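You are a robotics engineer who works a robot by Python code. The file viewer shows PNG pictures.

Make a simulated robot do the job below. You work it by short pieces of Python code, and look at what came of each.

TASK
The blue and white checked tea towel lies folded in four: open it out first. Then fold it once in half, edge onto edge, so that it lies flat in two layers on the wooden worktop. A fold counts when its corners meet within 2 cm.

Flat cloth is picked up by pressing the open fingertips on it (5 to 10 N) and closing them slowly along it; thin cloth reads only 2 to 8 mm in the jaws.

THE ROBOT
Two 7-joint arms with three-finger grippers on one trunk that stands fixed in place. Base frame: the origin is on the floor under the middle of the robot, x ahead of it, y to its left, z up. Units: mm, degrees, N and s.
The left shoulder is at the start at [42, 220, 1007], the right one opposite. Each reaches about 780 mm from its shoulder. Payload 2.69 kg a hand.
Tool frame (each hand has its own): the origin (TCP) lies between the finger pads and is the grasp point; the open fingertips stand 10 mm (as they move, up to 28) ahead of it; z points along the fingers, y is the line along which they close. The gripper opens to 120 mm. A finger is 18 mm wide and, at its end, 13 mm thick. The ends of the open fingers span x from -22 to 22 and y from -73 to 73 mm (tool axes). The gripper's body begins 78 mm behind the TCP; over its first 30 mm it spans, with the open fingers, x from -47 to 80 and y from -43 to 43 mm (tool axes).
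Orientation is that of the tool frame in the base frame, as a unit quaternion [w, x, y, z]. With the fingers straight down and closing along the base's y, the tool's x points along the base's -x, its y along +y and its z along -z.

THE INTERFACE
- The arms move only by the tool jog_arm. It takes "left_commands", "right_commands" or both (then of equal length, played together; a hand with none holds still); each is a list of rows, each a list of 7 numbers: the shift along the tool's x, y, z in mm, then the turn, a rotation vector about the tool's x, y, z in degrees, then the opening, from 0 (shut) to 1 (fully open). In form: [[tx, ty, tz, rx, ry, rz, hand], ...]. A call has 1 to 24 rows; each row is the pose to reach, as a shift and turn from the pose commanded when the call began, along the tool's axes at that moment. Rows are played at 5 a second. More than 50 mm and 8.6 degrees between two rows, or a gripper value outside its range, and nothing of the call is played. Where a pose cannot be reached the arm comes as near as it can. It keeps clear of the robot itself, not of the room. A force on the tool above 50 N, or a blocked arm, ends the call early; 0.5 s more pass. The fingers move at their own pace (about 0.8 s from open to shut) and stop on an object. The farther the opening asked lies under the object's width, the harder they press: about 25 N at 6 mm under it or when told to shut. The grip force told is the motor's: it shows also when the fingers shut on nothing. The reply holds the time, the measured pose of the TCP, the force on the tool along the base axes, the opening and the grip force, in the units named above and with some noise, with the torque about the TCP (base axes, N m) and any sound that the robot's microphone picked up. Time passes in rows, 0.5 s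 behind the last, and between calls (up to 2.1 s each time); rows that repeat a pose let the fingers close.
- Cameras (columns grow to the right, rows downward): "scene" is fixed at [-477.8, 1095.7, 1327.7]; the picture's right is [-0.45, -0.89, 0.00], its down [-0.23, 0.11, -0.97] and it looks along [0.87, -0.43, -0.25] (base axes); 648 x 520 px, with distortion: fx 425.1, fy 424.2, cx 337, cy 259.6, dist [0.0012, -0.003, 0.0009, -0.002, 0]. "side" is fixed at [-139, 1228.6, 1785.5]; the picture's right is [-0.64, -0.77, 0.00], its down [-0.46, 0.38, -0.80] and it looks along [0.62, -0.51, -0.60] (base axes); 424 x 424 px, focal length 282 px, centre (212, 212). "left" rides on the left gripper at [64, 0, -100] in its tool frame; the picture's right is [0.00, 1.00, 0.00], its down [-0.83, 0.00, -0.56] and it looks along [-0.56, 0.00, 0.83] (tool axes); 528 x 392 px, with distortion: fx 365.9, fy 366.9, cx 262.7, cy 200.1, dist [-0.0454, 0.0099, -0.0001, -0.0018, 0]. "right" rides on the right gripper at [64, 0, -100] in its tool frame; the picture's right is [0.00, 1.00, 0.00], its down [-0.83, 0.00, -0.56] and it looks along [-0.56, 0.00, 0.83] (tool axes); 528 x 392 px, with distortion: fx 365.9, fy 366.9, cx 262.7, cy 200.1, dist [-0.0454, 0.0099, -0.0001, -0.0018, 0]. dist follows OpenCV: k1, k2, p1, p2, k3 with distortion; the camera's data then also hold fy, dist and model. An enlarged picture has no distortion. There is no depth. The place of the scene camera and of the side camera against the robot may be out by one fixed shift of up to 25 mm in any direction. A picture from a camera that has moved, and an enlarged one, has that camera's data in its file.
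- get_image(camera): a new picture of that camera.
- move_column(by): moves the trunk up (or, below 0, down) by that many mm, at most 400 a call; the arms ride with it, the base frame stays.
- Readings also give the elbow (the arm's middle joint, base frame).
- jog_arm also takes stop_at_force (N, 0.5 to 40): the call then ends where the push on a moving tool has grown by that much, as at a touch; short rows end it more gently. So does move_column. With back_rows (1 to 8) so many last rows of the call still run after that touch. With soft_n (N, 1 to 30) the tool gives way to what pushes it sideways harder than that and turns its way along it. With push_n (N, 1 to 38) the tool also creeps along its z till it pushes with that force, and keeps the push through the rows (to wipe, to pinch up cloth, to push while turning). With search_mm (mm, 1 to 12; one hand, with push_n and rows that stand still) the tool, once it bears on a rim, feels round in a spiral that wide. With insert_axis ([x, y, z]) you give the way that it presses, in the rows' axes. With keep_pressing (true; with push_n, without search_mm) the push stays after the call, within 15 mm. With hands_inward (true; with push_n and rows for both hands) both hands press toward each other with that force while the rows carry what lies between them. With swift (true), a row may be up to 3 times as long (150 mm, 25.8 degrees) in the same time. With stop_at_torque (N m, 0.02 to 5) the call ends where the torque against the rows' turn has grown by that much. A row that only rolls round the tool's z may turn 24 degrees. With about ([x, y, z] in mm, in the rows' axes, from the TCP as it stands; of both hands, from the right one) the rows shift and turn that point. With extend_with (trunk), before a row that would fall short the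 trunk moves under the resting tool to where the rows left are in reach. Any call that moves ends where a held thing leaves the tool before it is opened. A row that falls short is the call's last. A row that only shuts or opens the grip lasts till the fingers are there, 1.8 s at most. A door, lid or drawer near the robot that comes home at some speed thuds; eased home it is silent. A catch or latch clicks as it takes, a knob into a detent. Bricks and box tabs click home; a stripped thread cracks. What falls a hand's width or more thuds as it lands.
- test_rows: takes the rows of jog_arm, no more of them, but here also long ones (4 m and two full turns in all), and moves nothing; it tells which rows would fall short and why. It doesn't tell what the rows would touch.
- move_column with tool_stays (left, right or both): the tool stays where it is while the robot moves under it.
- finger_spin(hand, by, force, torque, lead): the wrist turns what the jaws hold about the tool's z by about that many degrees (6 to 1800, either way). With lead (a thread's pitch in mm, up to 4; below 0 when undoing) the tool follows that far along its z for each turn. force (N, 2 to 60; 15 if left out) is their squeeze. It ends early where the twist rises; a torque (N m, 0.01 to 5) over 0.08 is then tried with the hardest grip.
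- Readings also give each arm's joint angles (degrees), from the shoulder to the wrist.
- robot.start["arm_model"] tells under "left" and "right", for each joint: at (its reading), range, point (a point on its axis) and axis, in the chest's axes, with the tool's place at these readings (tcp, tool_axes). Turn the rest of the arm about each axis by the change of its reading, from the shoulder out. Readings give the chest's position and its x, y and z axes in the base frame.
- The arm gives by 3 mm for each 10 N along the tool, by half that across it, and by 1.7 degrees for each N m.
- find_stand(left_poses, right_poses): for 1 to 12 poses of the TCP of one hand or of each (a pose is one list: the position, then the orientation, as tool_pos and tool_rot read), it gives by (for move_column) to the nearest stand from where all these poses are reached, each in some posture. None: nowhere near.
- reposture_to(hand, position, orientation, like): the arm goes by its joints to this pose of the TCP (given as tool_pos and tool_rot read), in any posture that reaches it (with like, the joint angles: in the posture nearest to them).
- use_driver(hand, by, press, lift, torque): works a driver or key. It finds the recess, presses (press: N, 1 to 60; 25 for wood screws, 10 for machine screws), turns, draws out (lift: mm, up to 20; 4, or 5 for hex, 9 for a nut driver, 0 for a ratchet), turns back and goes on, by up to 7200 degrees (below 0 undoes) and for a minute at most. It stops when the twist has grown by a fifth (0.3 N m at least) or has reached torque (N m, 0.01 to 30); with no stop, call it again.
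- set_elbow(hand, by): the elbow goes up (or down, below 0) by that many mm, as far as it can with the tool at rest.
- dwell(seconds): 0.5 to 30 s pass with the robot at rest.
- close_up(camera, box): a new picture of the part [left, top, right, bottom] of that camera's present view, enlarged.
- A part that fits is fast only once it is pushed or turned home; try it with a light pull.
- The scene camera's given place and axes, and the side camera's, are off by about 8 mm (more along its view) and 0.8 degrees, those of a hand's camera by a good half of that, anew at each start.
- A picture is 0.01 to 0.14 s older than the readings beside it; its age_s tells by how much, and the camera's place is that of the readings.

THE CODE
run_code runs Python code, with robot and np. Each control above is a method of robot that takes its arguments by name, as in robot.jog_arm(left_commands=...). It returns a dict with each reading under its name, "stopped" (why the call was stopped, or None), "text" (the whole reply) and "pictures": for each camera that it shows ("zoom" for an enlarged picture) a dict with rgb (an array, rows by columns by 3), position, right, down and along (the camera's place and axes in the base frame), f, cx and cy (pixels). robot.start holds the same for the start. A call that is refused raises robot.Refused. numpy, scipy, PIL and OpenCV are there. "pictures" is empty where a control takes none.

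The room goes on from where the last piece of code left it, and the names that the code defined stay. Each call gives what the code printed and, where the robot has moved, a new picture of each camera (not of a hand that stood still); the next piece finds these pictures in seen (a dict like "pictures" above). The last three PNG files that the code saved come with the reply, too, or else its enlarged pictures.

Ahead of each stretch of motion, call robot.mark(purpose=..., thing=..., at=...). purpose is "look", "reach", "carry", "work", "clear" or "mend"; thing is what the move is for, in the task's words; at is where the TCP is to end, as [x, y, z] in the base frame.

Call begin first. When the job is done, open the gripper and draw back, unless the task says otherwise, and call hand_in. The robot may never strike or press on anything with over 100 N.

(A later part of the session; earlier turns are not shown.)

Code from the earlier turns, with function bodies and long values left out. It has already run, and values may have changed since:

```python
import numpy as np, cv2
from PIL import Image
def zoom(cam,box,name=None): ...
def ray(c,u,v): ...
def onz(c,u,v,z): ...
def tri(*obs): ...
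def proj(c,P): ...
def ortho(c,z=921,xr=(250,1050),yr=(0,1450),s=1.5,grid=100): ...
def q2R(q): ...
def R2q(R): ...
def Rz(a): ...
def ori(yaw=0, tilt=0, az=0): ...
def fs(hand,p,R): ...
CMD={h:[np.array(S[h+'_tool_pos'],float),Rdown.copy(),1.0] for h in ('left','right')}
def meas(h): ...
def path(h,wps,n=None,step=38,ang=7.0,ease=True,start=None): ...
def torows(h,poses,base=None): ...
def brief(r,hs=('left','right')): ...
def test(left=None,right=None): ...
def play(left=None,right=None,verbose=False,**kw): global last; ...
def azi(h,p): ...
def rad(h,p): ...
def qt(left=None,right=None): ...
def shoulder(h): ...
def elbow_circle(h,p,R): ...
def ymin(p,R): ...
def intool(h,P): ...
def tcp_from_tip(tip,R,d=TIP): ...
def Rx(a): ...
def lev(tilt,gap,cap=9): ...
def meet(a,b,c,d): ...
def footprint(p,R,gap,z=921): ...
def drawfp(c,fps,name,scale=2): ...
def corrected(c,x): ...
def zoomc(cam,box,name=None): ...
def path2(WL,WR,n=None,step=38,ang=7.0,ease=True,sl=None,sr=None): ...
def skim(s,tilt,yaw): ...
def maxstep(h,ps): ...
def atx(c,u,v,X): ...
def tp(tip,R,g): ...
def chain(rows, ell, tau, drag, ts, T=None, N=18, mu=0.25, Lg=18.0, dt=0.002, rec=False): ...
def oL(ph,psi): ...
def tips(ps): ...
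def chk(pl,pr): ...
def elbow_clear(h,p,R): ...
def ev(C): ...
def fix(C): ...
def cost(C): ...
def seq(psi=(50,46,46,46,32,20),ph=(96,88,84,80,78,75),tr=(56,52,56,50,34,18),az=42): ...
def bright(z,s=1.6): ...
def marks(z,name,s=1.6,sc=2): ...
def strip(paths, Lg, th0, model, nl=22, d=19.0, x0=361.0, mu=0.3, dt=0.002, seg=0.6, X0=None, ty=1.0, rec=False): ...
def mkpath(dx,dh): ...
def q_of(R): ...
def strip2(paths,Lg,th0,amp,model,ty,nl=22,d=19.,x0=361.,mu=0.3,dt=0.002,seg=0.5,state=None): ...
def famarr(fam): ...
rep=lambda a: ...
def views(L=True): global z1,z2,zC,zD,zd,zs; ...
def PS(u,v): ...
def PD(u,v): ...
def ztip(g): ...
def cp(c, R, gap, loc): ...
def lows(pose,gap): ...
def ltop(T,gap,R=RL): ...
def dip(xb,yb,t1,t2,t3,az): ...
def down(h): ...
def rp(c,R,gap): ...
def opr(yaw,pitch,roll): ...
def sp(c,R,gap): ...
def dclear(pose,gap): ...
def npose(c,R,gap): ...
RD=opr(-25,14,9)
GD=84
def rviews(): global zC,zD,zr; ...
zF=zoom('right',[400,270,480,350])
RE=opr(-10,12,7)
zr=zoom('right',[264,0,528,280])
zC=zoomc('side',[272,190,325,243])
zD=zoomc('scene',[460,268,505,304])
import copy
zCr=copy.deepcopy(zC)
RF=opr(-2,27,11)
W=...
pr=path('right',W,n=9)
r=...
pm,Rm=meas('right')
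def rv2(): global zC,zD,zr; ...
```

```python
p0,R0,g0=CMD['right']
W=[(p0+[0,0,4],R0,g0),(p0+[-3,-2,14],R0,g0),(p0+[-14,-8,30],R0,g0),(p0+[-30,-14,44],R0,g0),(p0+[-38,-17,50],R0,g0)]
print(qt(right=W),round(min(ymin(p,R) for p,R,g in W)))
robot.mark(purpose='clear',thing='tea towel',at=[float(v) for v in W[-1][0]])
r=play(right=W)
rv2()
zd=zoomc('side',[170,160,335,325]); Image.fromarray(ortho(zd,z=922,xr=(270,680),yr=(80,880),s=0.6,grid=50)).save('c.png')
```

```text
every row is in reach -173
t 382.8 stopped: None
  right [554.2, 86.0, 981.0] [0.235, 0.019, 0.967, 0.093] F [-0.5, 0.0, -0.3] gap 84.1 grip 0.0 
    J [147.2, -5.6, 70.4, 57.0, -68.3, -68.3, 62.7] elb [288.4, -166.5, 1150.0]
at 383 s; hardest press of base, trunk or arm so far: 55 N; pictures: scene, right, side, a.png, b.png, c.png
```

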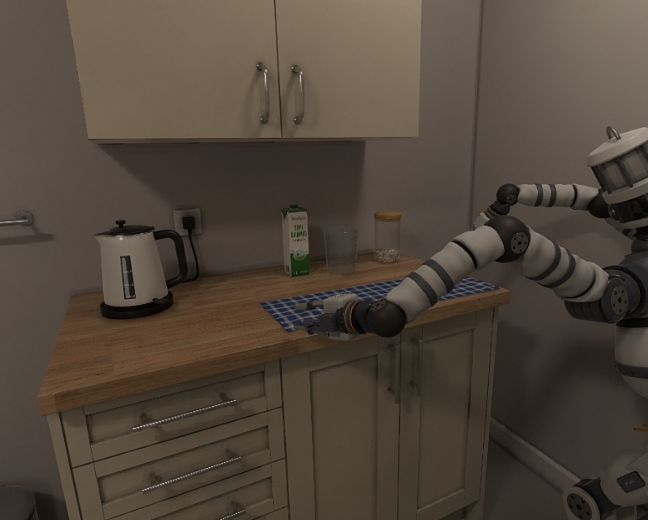

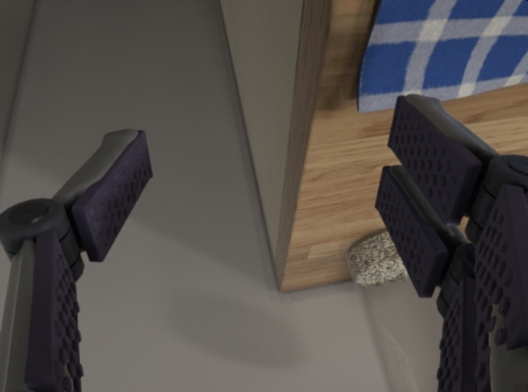

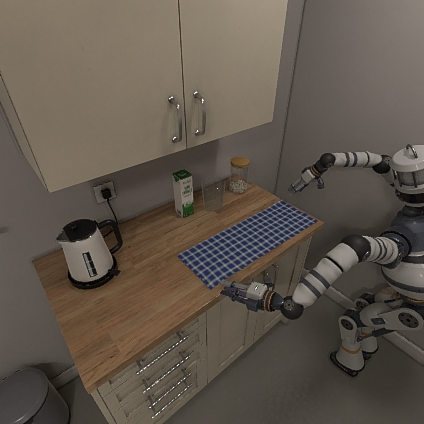

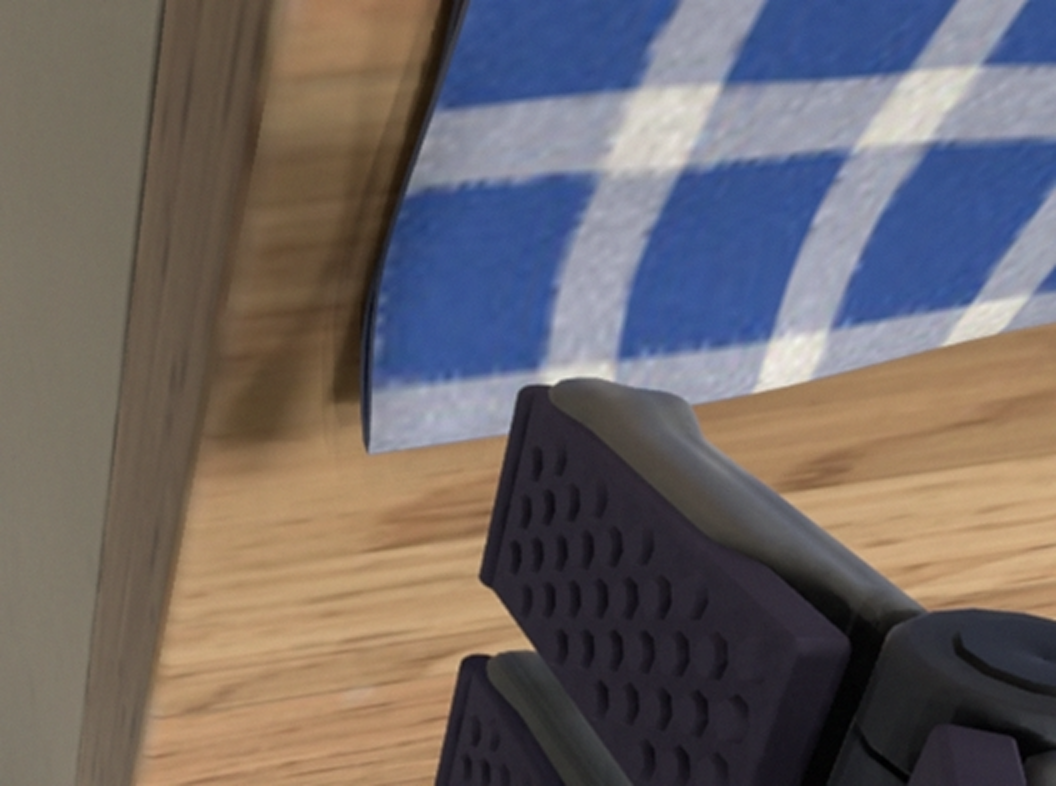

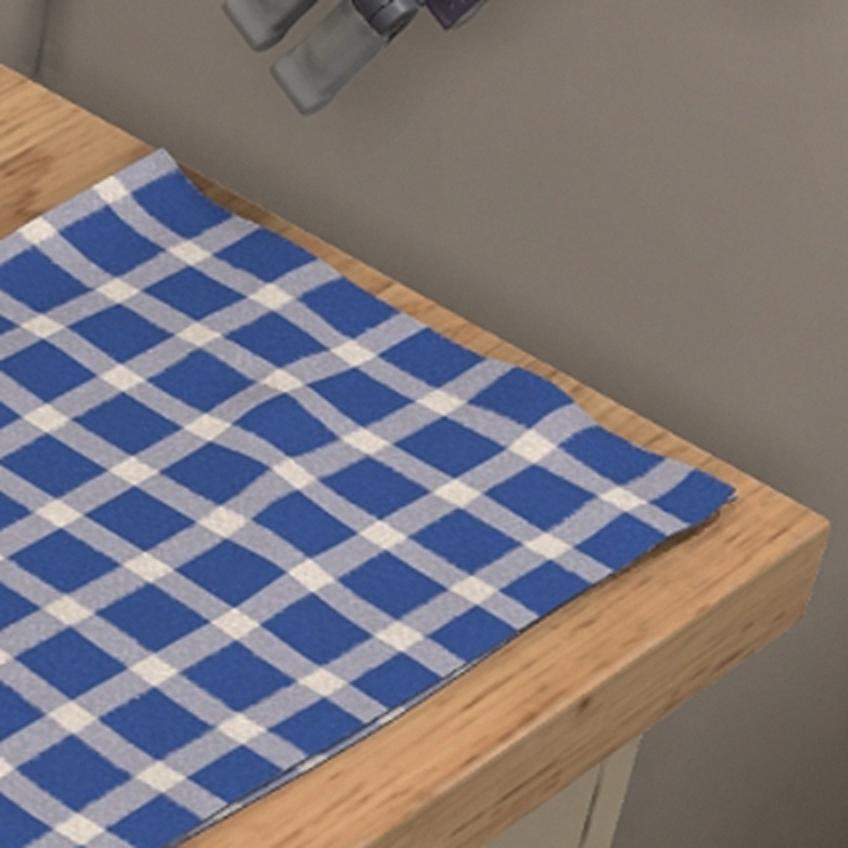

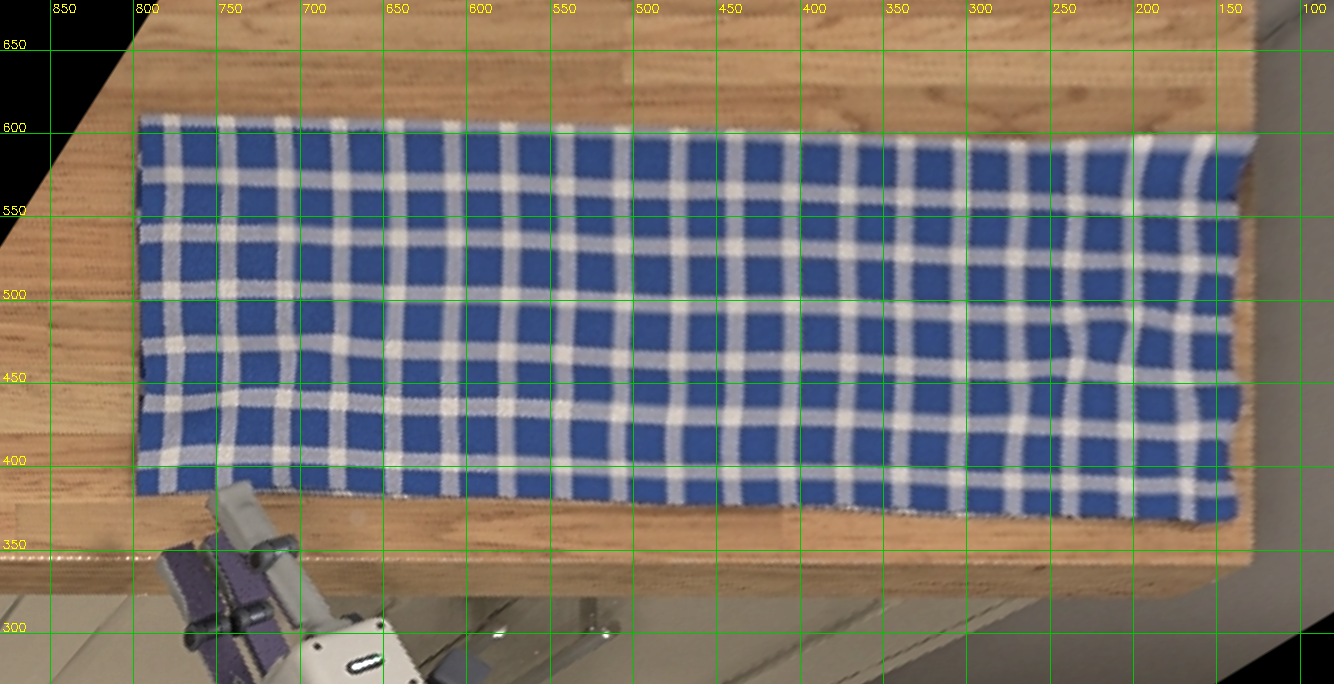

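```python
zCr=copy.deepcopy(zC); zCr['position']=list(np.array(zC['position'])+np.array([3,0,-9.]))
print('fold corner',tri((zr,369/2,453/2),(zCr,162/2,148/2)))
print('cross',tri((zr,660/2,128/2),(zCr,188/2,252/2)),tri((zr,912/2,108/2),(zCr,120/2,292/2)))
print('fold at stripe 2',tri((zr,790/2,385/2),(zCr,28/2,222/2)))
zD=zoomc('scene',[480,278,502,296]); zC2=zoomc('side',[306,213,324,231])
Image.fromarray(np.hstack([cv2.resize(bright(zD,1.7),(972,780)),cv2.resize(bright(zC2,1.5),(780,780))])).save('a.png')
za=zoomc('scene',[277,319,299,337]); zb=zoomc('side',[202,278,220,296])
Image.fromarray(np.hstack([cv2.resize(bright(za,1.7),(972,780)),cv2.resize(bright(zb,1.5),(780,780))])).save('b.png')
zs=zoomc('scene',[250,250,510,345]); Image.fromarray(cv2.resize(bright(zs,1.6),None,fx=2,fy=2,interpolation=cv2.INTER_CUBIC)).save('c.png')
```

```text
fold corner (array([588.1, 144.4, 926.5]), [0.9, 0.9])
cross (array([552.6, 172.2, 916.5]), [0.9, 0.9]) (array([554.2, 204.3, 915.1]), [0.3, 0.3])
fold at stripe 2 (array([591.6, 206.2, 922.2]), [1.1, 1.1])
at 383 s; hardest press of base, trunk or arm so far: 55 N; pictures: a.png, b.png, c.png
```

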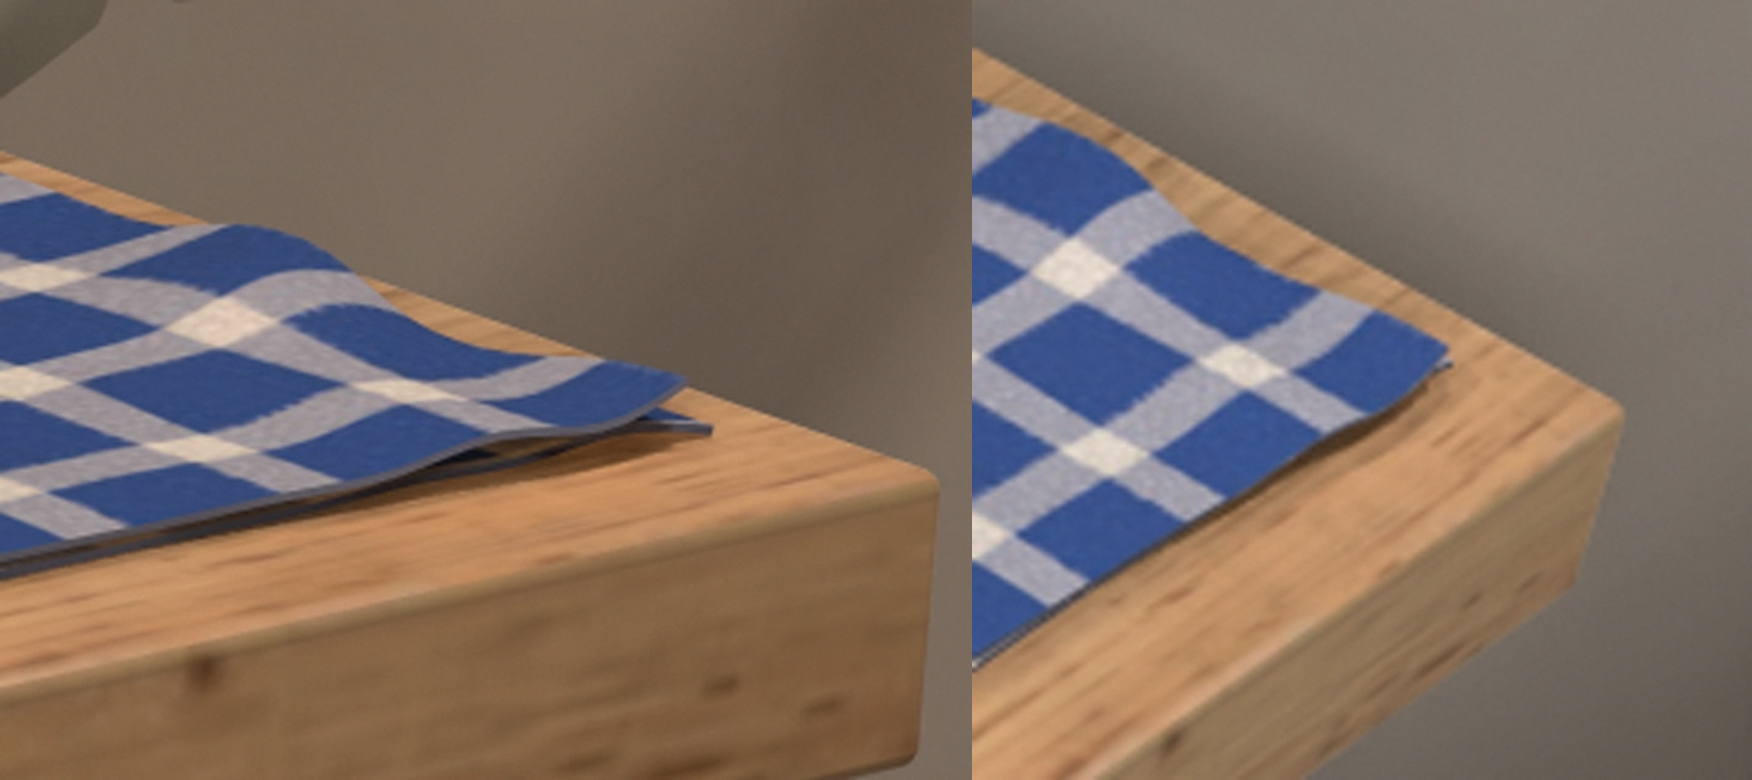

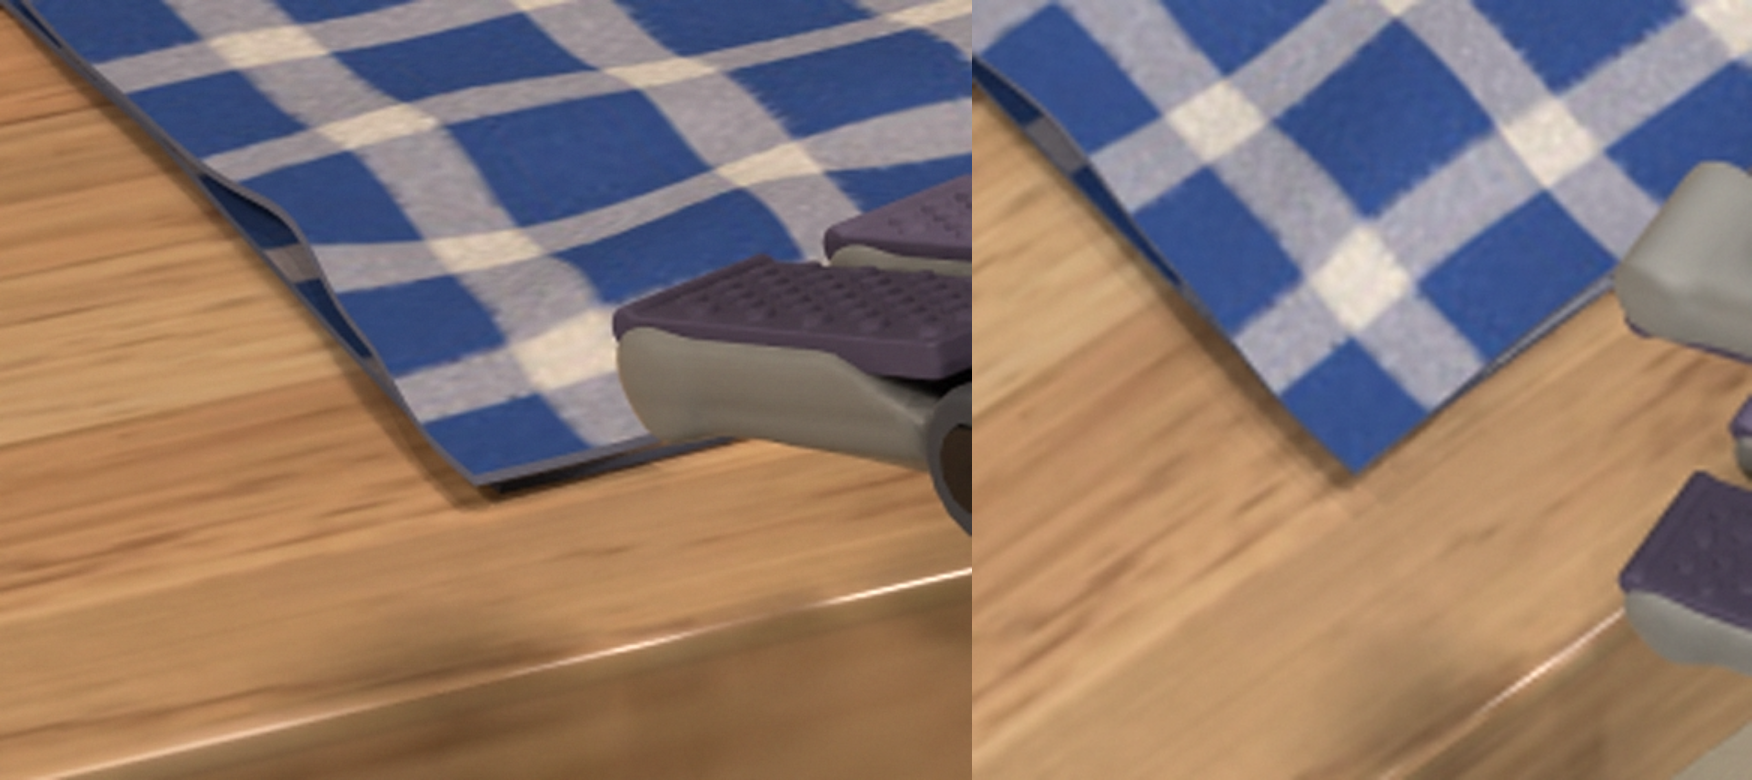

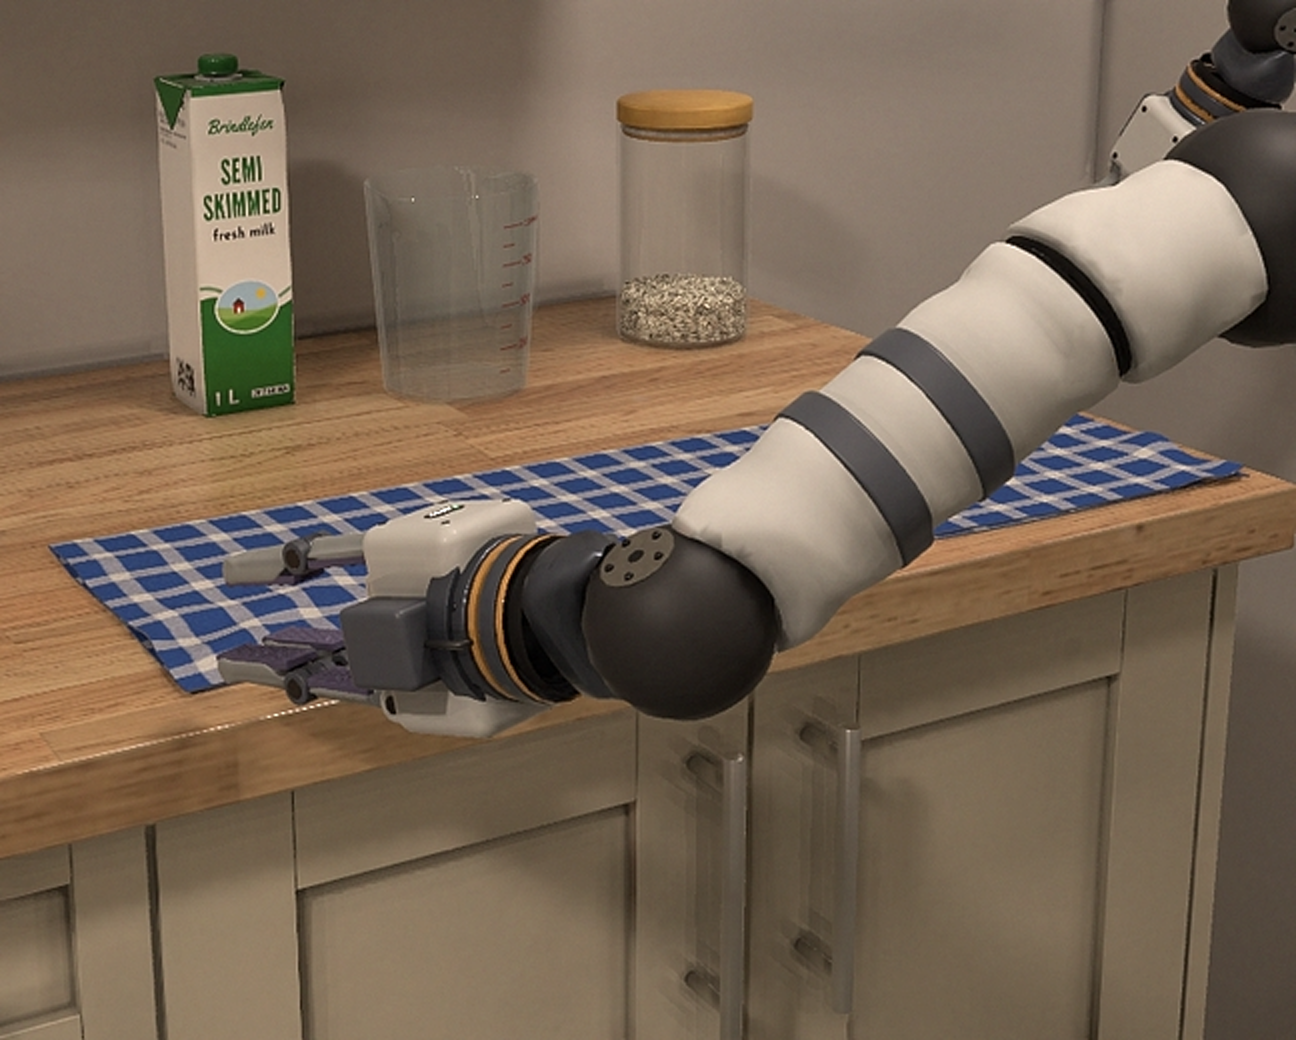

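```python
print('R top',tri((zD,*PS(687,378)),(zC2,*PD(1450,348))),'R low',tri((zD,*PS(712,430)),(zC2,*PD(1452,365))))
print('L top',tri((za,*PS(478,482)),(zb,*PD(1357,474))))
p0,R0,g0=CMD['right']; q0,Q0,h0=CMD['left']
WR=[(np.array([490,95,1040.]),opr(0,28,12),0.75),(np.array([425,110,1095.]),opr(0,32,14),0.8)]
WL=[(q0+[-25,-25,40],oL(78,20),0.5),(q0+[-55,-55,85],oL(80,22),0.8)]
pl,pr=path2(WL,WR,n=8)
print(qt(pl,pr),round(min(ymin(p,R) for p,R,g in pr)),maxstep('left',pl),maxstep('right',pr))
```

```text
R top (array([362.5, 150. , 931.4]), [0.2, 0.2]) R low (array([364.9, 142.2, 922.5]), [0.0, 0.0])
L top (array([381.5, 797.4, 922. ]), [0.5, 0.5])
every row is in reach -195 (np.float64(19.9), np.float64(0.9)) (np.float64(27.9), np.float64(1.4))
at 383 s; hardest press of base, trunk or arm so far: 55 N; pictures: scene, side
```

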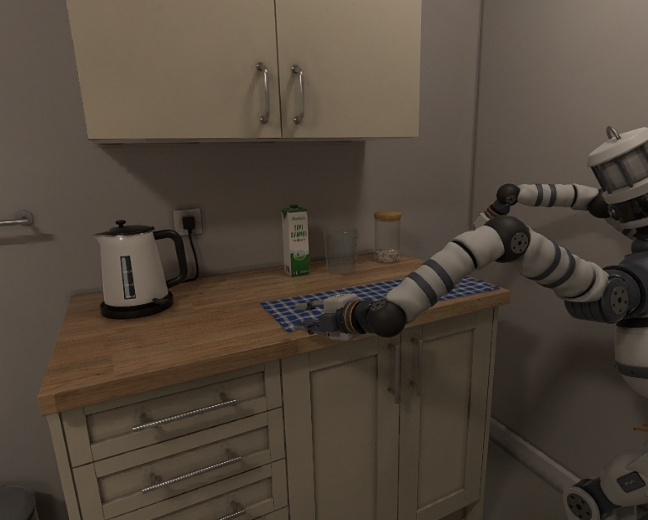

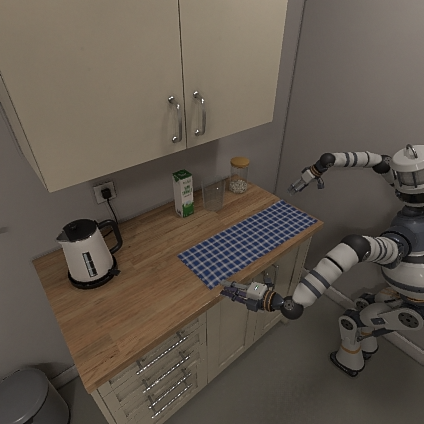

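```python
robot.mark(purpose='clear',thing='tea towel',at=[float(v) for v in pr[-1][0]])
r=play(pl,pr)
views()
zs=zoomc('scene',[240,190,520,345]); Image.fromarray(cv2.resize(bright(zs,1.6),None,fx=2,fy=2,interpolation=cv2.INTER_CUBIC)).save('a.png')
s0=robot.start['pictures']['scene']['rgb']; s1=robot.get_image(camera='scene')['pictures']['scene']['rgb']
Image.fromarray(cv2.resize(np.clip(np.vstack([s0[190:340,80:520],s1[190:340,80:520]])*1.5,0,255).astype(np.uint8),None,fx=3,fy=3,interpolation=cv2.INTER_CUBIC)).save('d.png')
```

```text
t 385.4 stopped: None
  left [262.9, 720.3, 1058.0] [-0.532, 0.638, -0.428, 0.356] F [0.2, -0.8, 0.1] gap 96.2 grip 0.1 
    J [32.0, 146.6, 96.0, 92.2, 87.5, -54.7, -34.4] elb [11.6, 403.4, 1225.7]
  right [426.4, 109.0, 1092.5] [0.273, 0.003, 0.954, 0.122] F [0.3, -0.6, 0.1] gap 95.9 grip 0.0 
    J [160.0, 0.8, 88.8, 76.9, -72.5, -79.3, 80.2] elb [246.9, -198.2, 1213.3]
at 385 s; hardest press of base, trunk or arm so far: 55 N; pictures: scene, right, left, side, c.png, a.png, d.png
```

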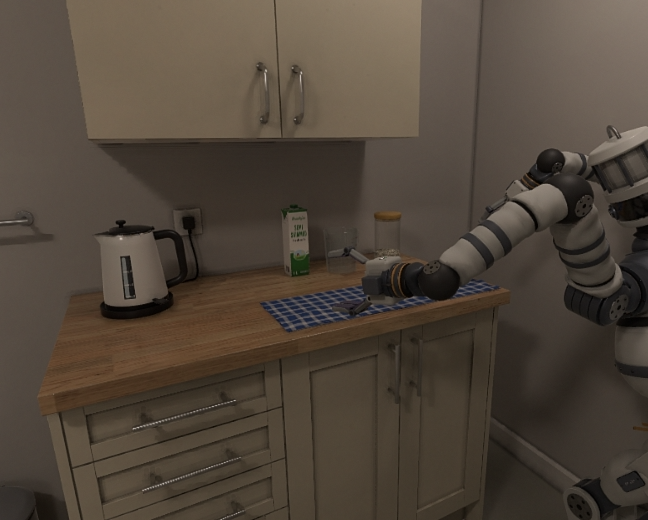

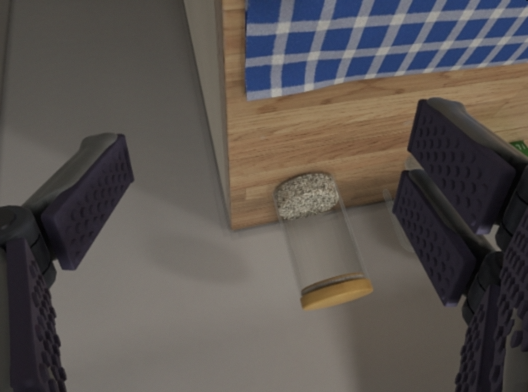

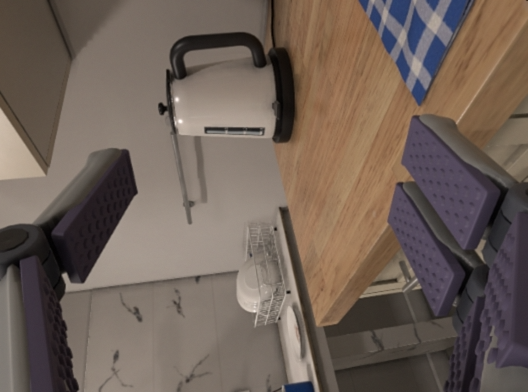

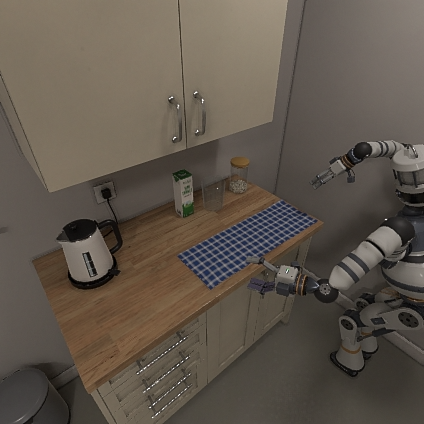

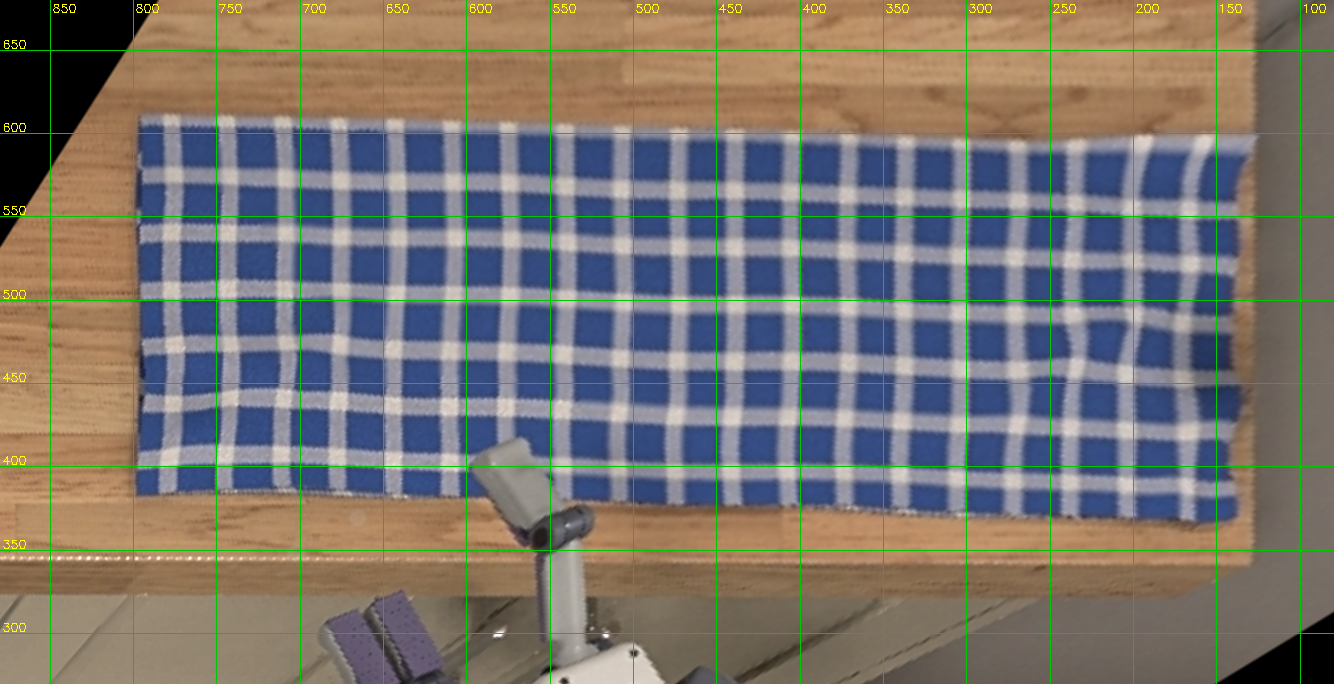

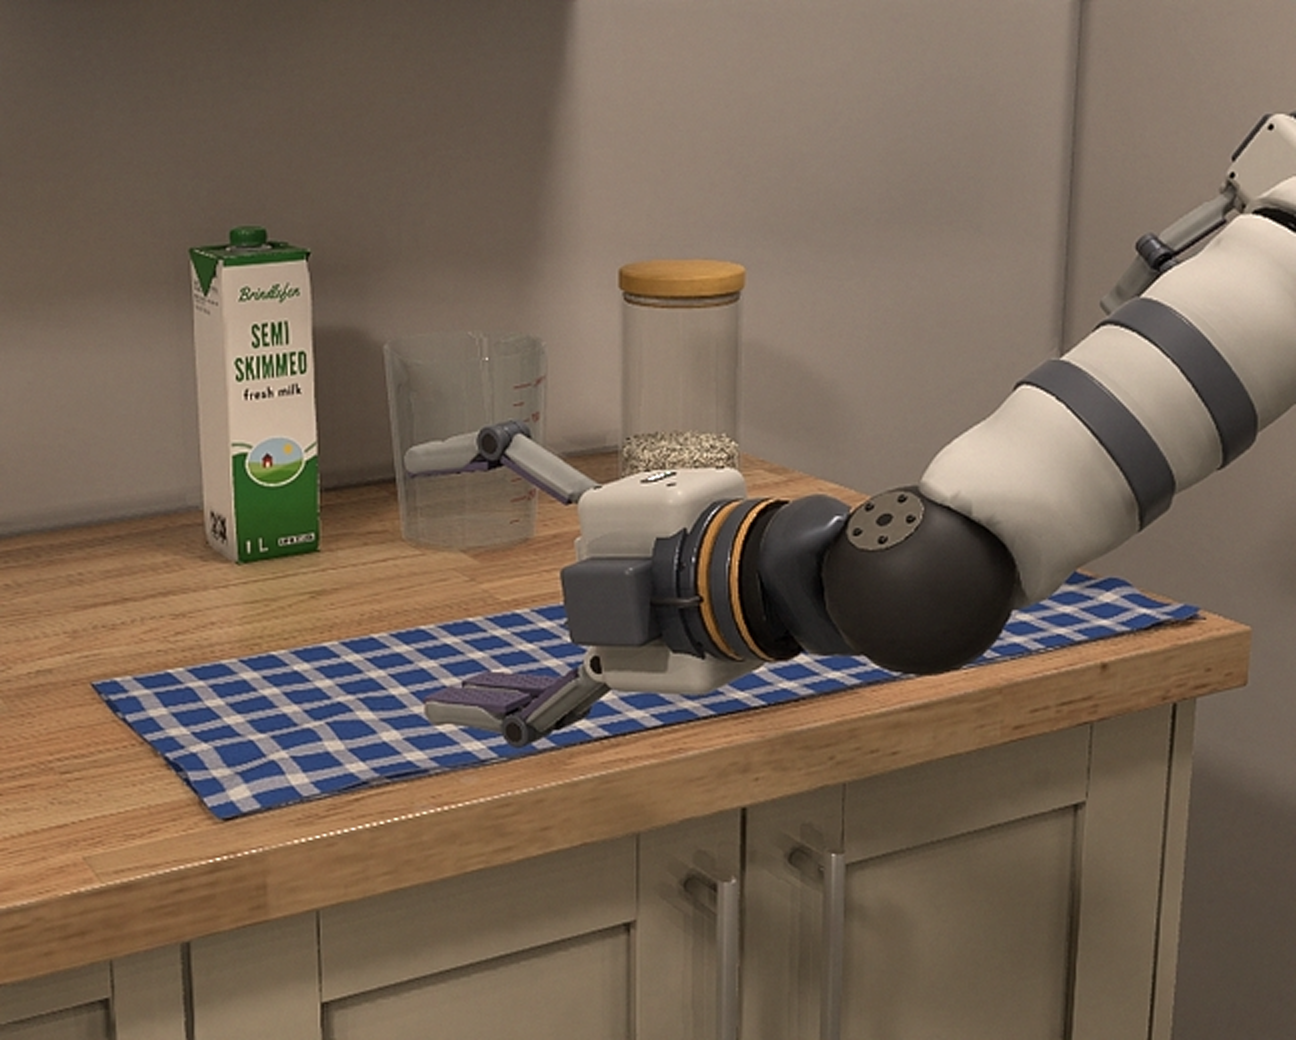

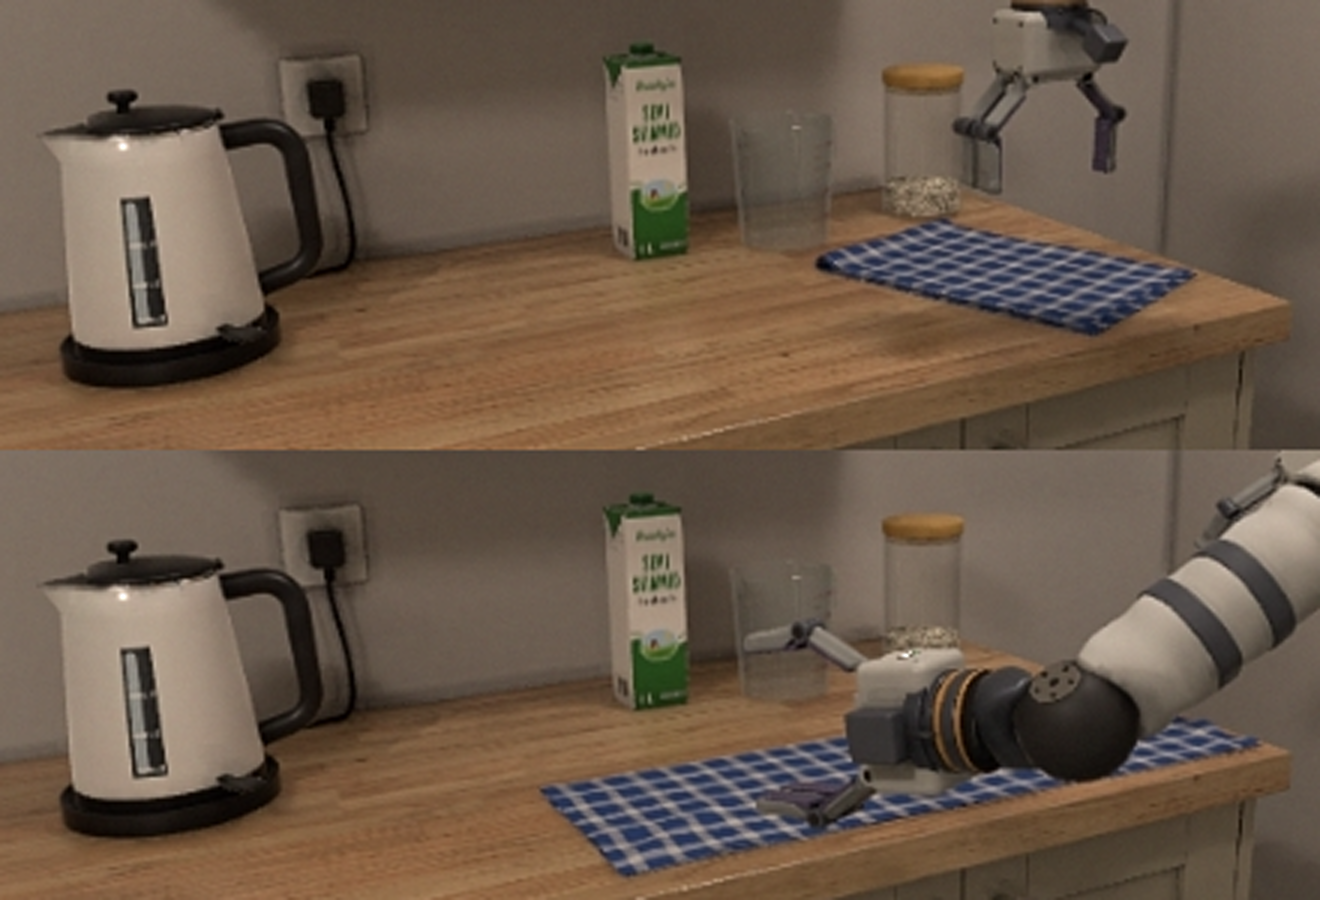

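Request:
hand_in()

```text
Handed in.
```

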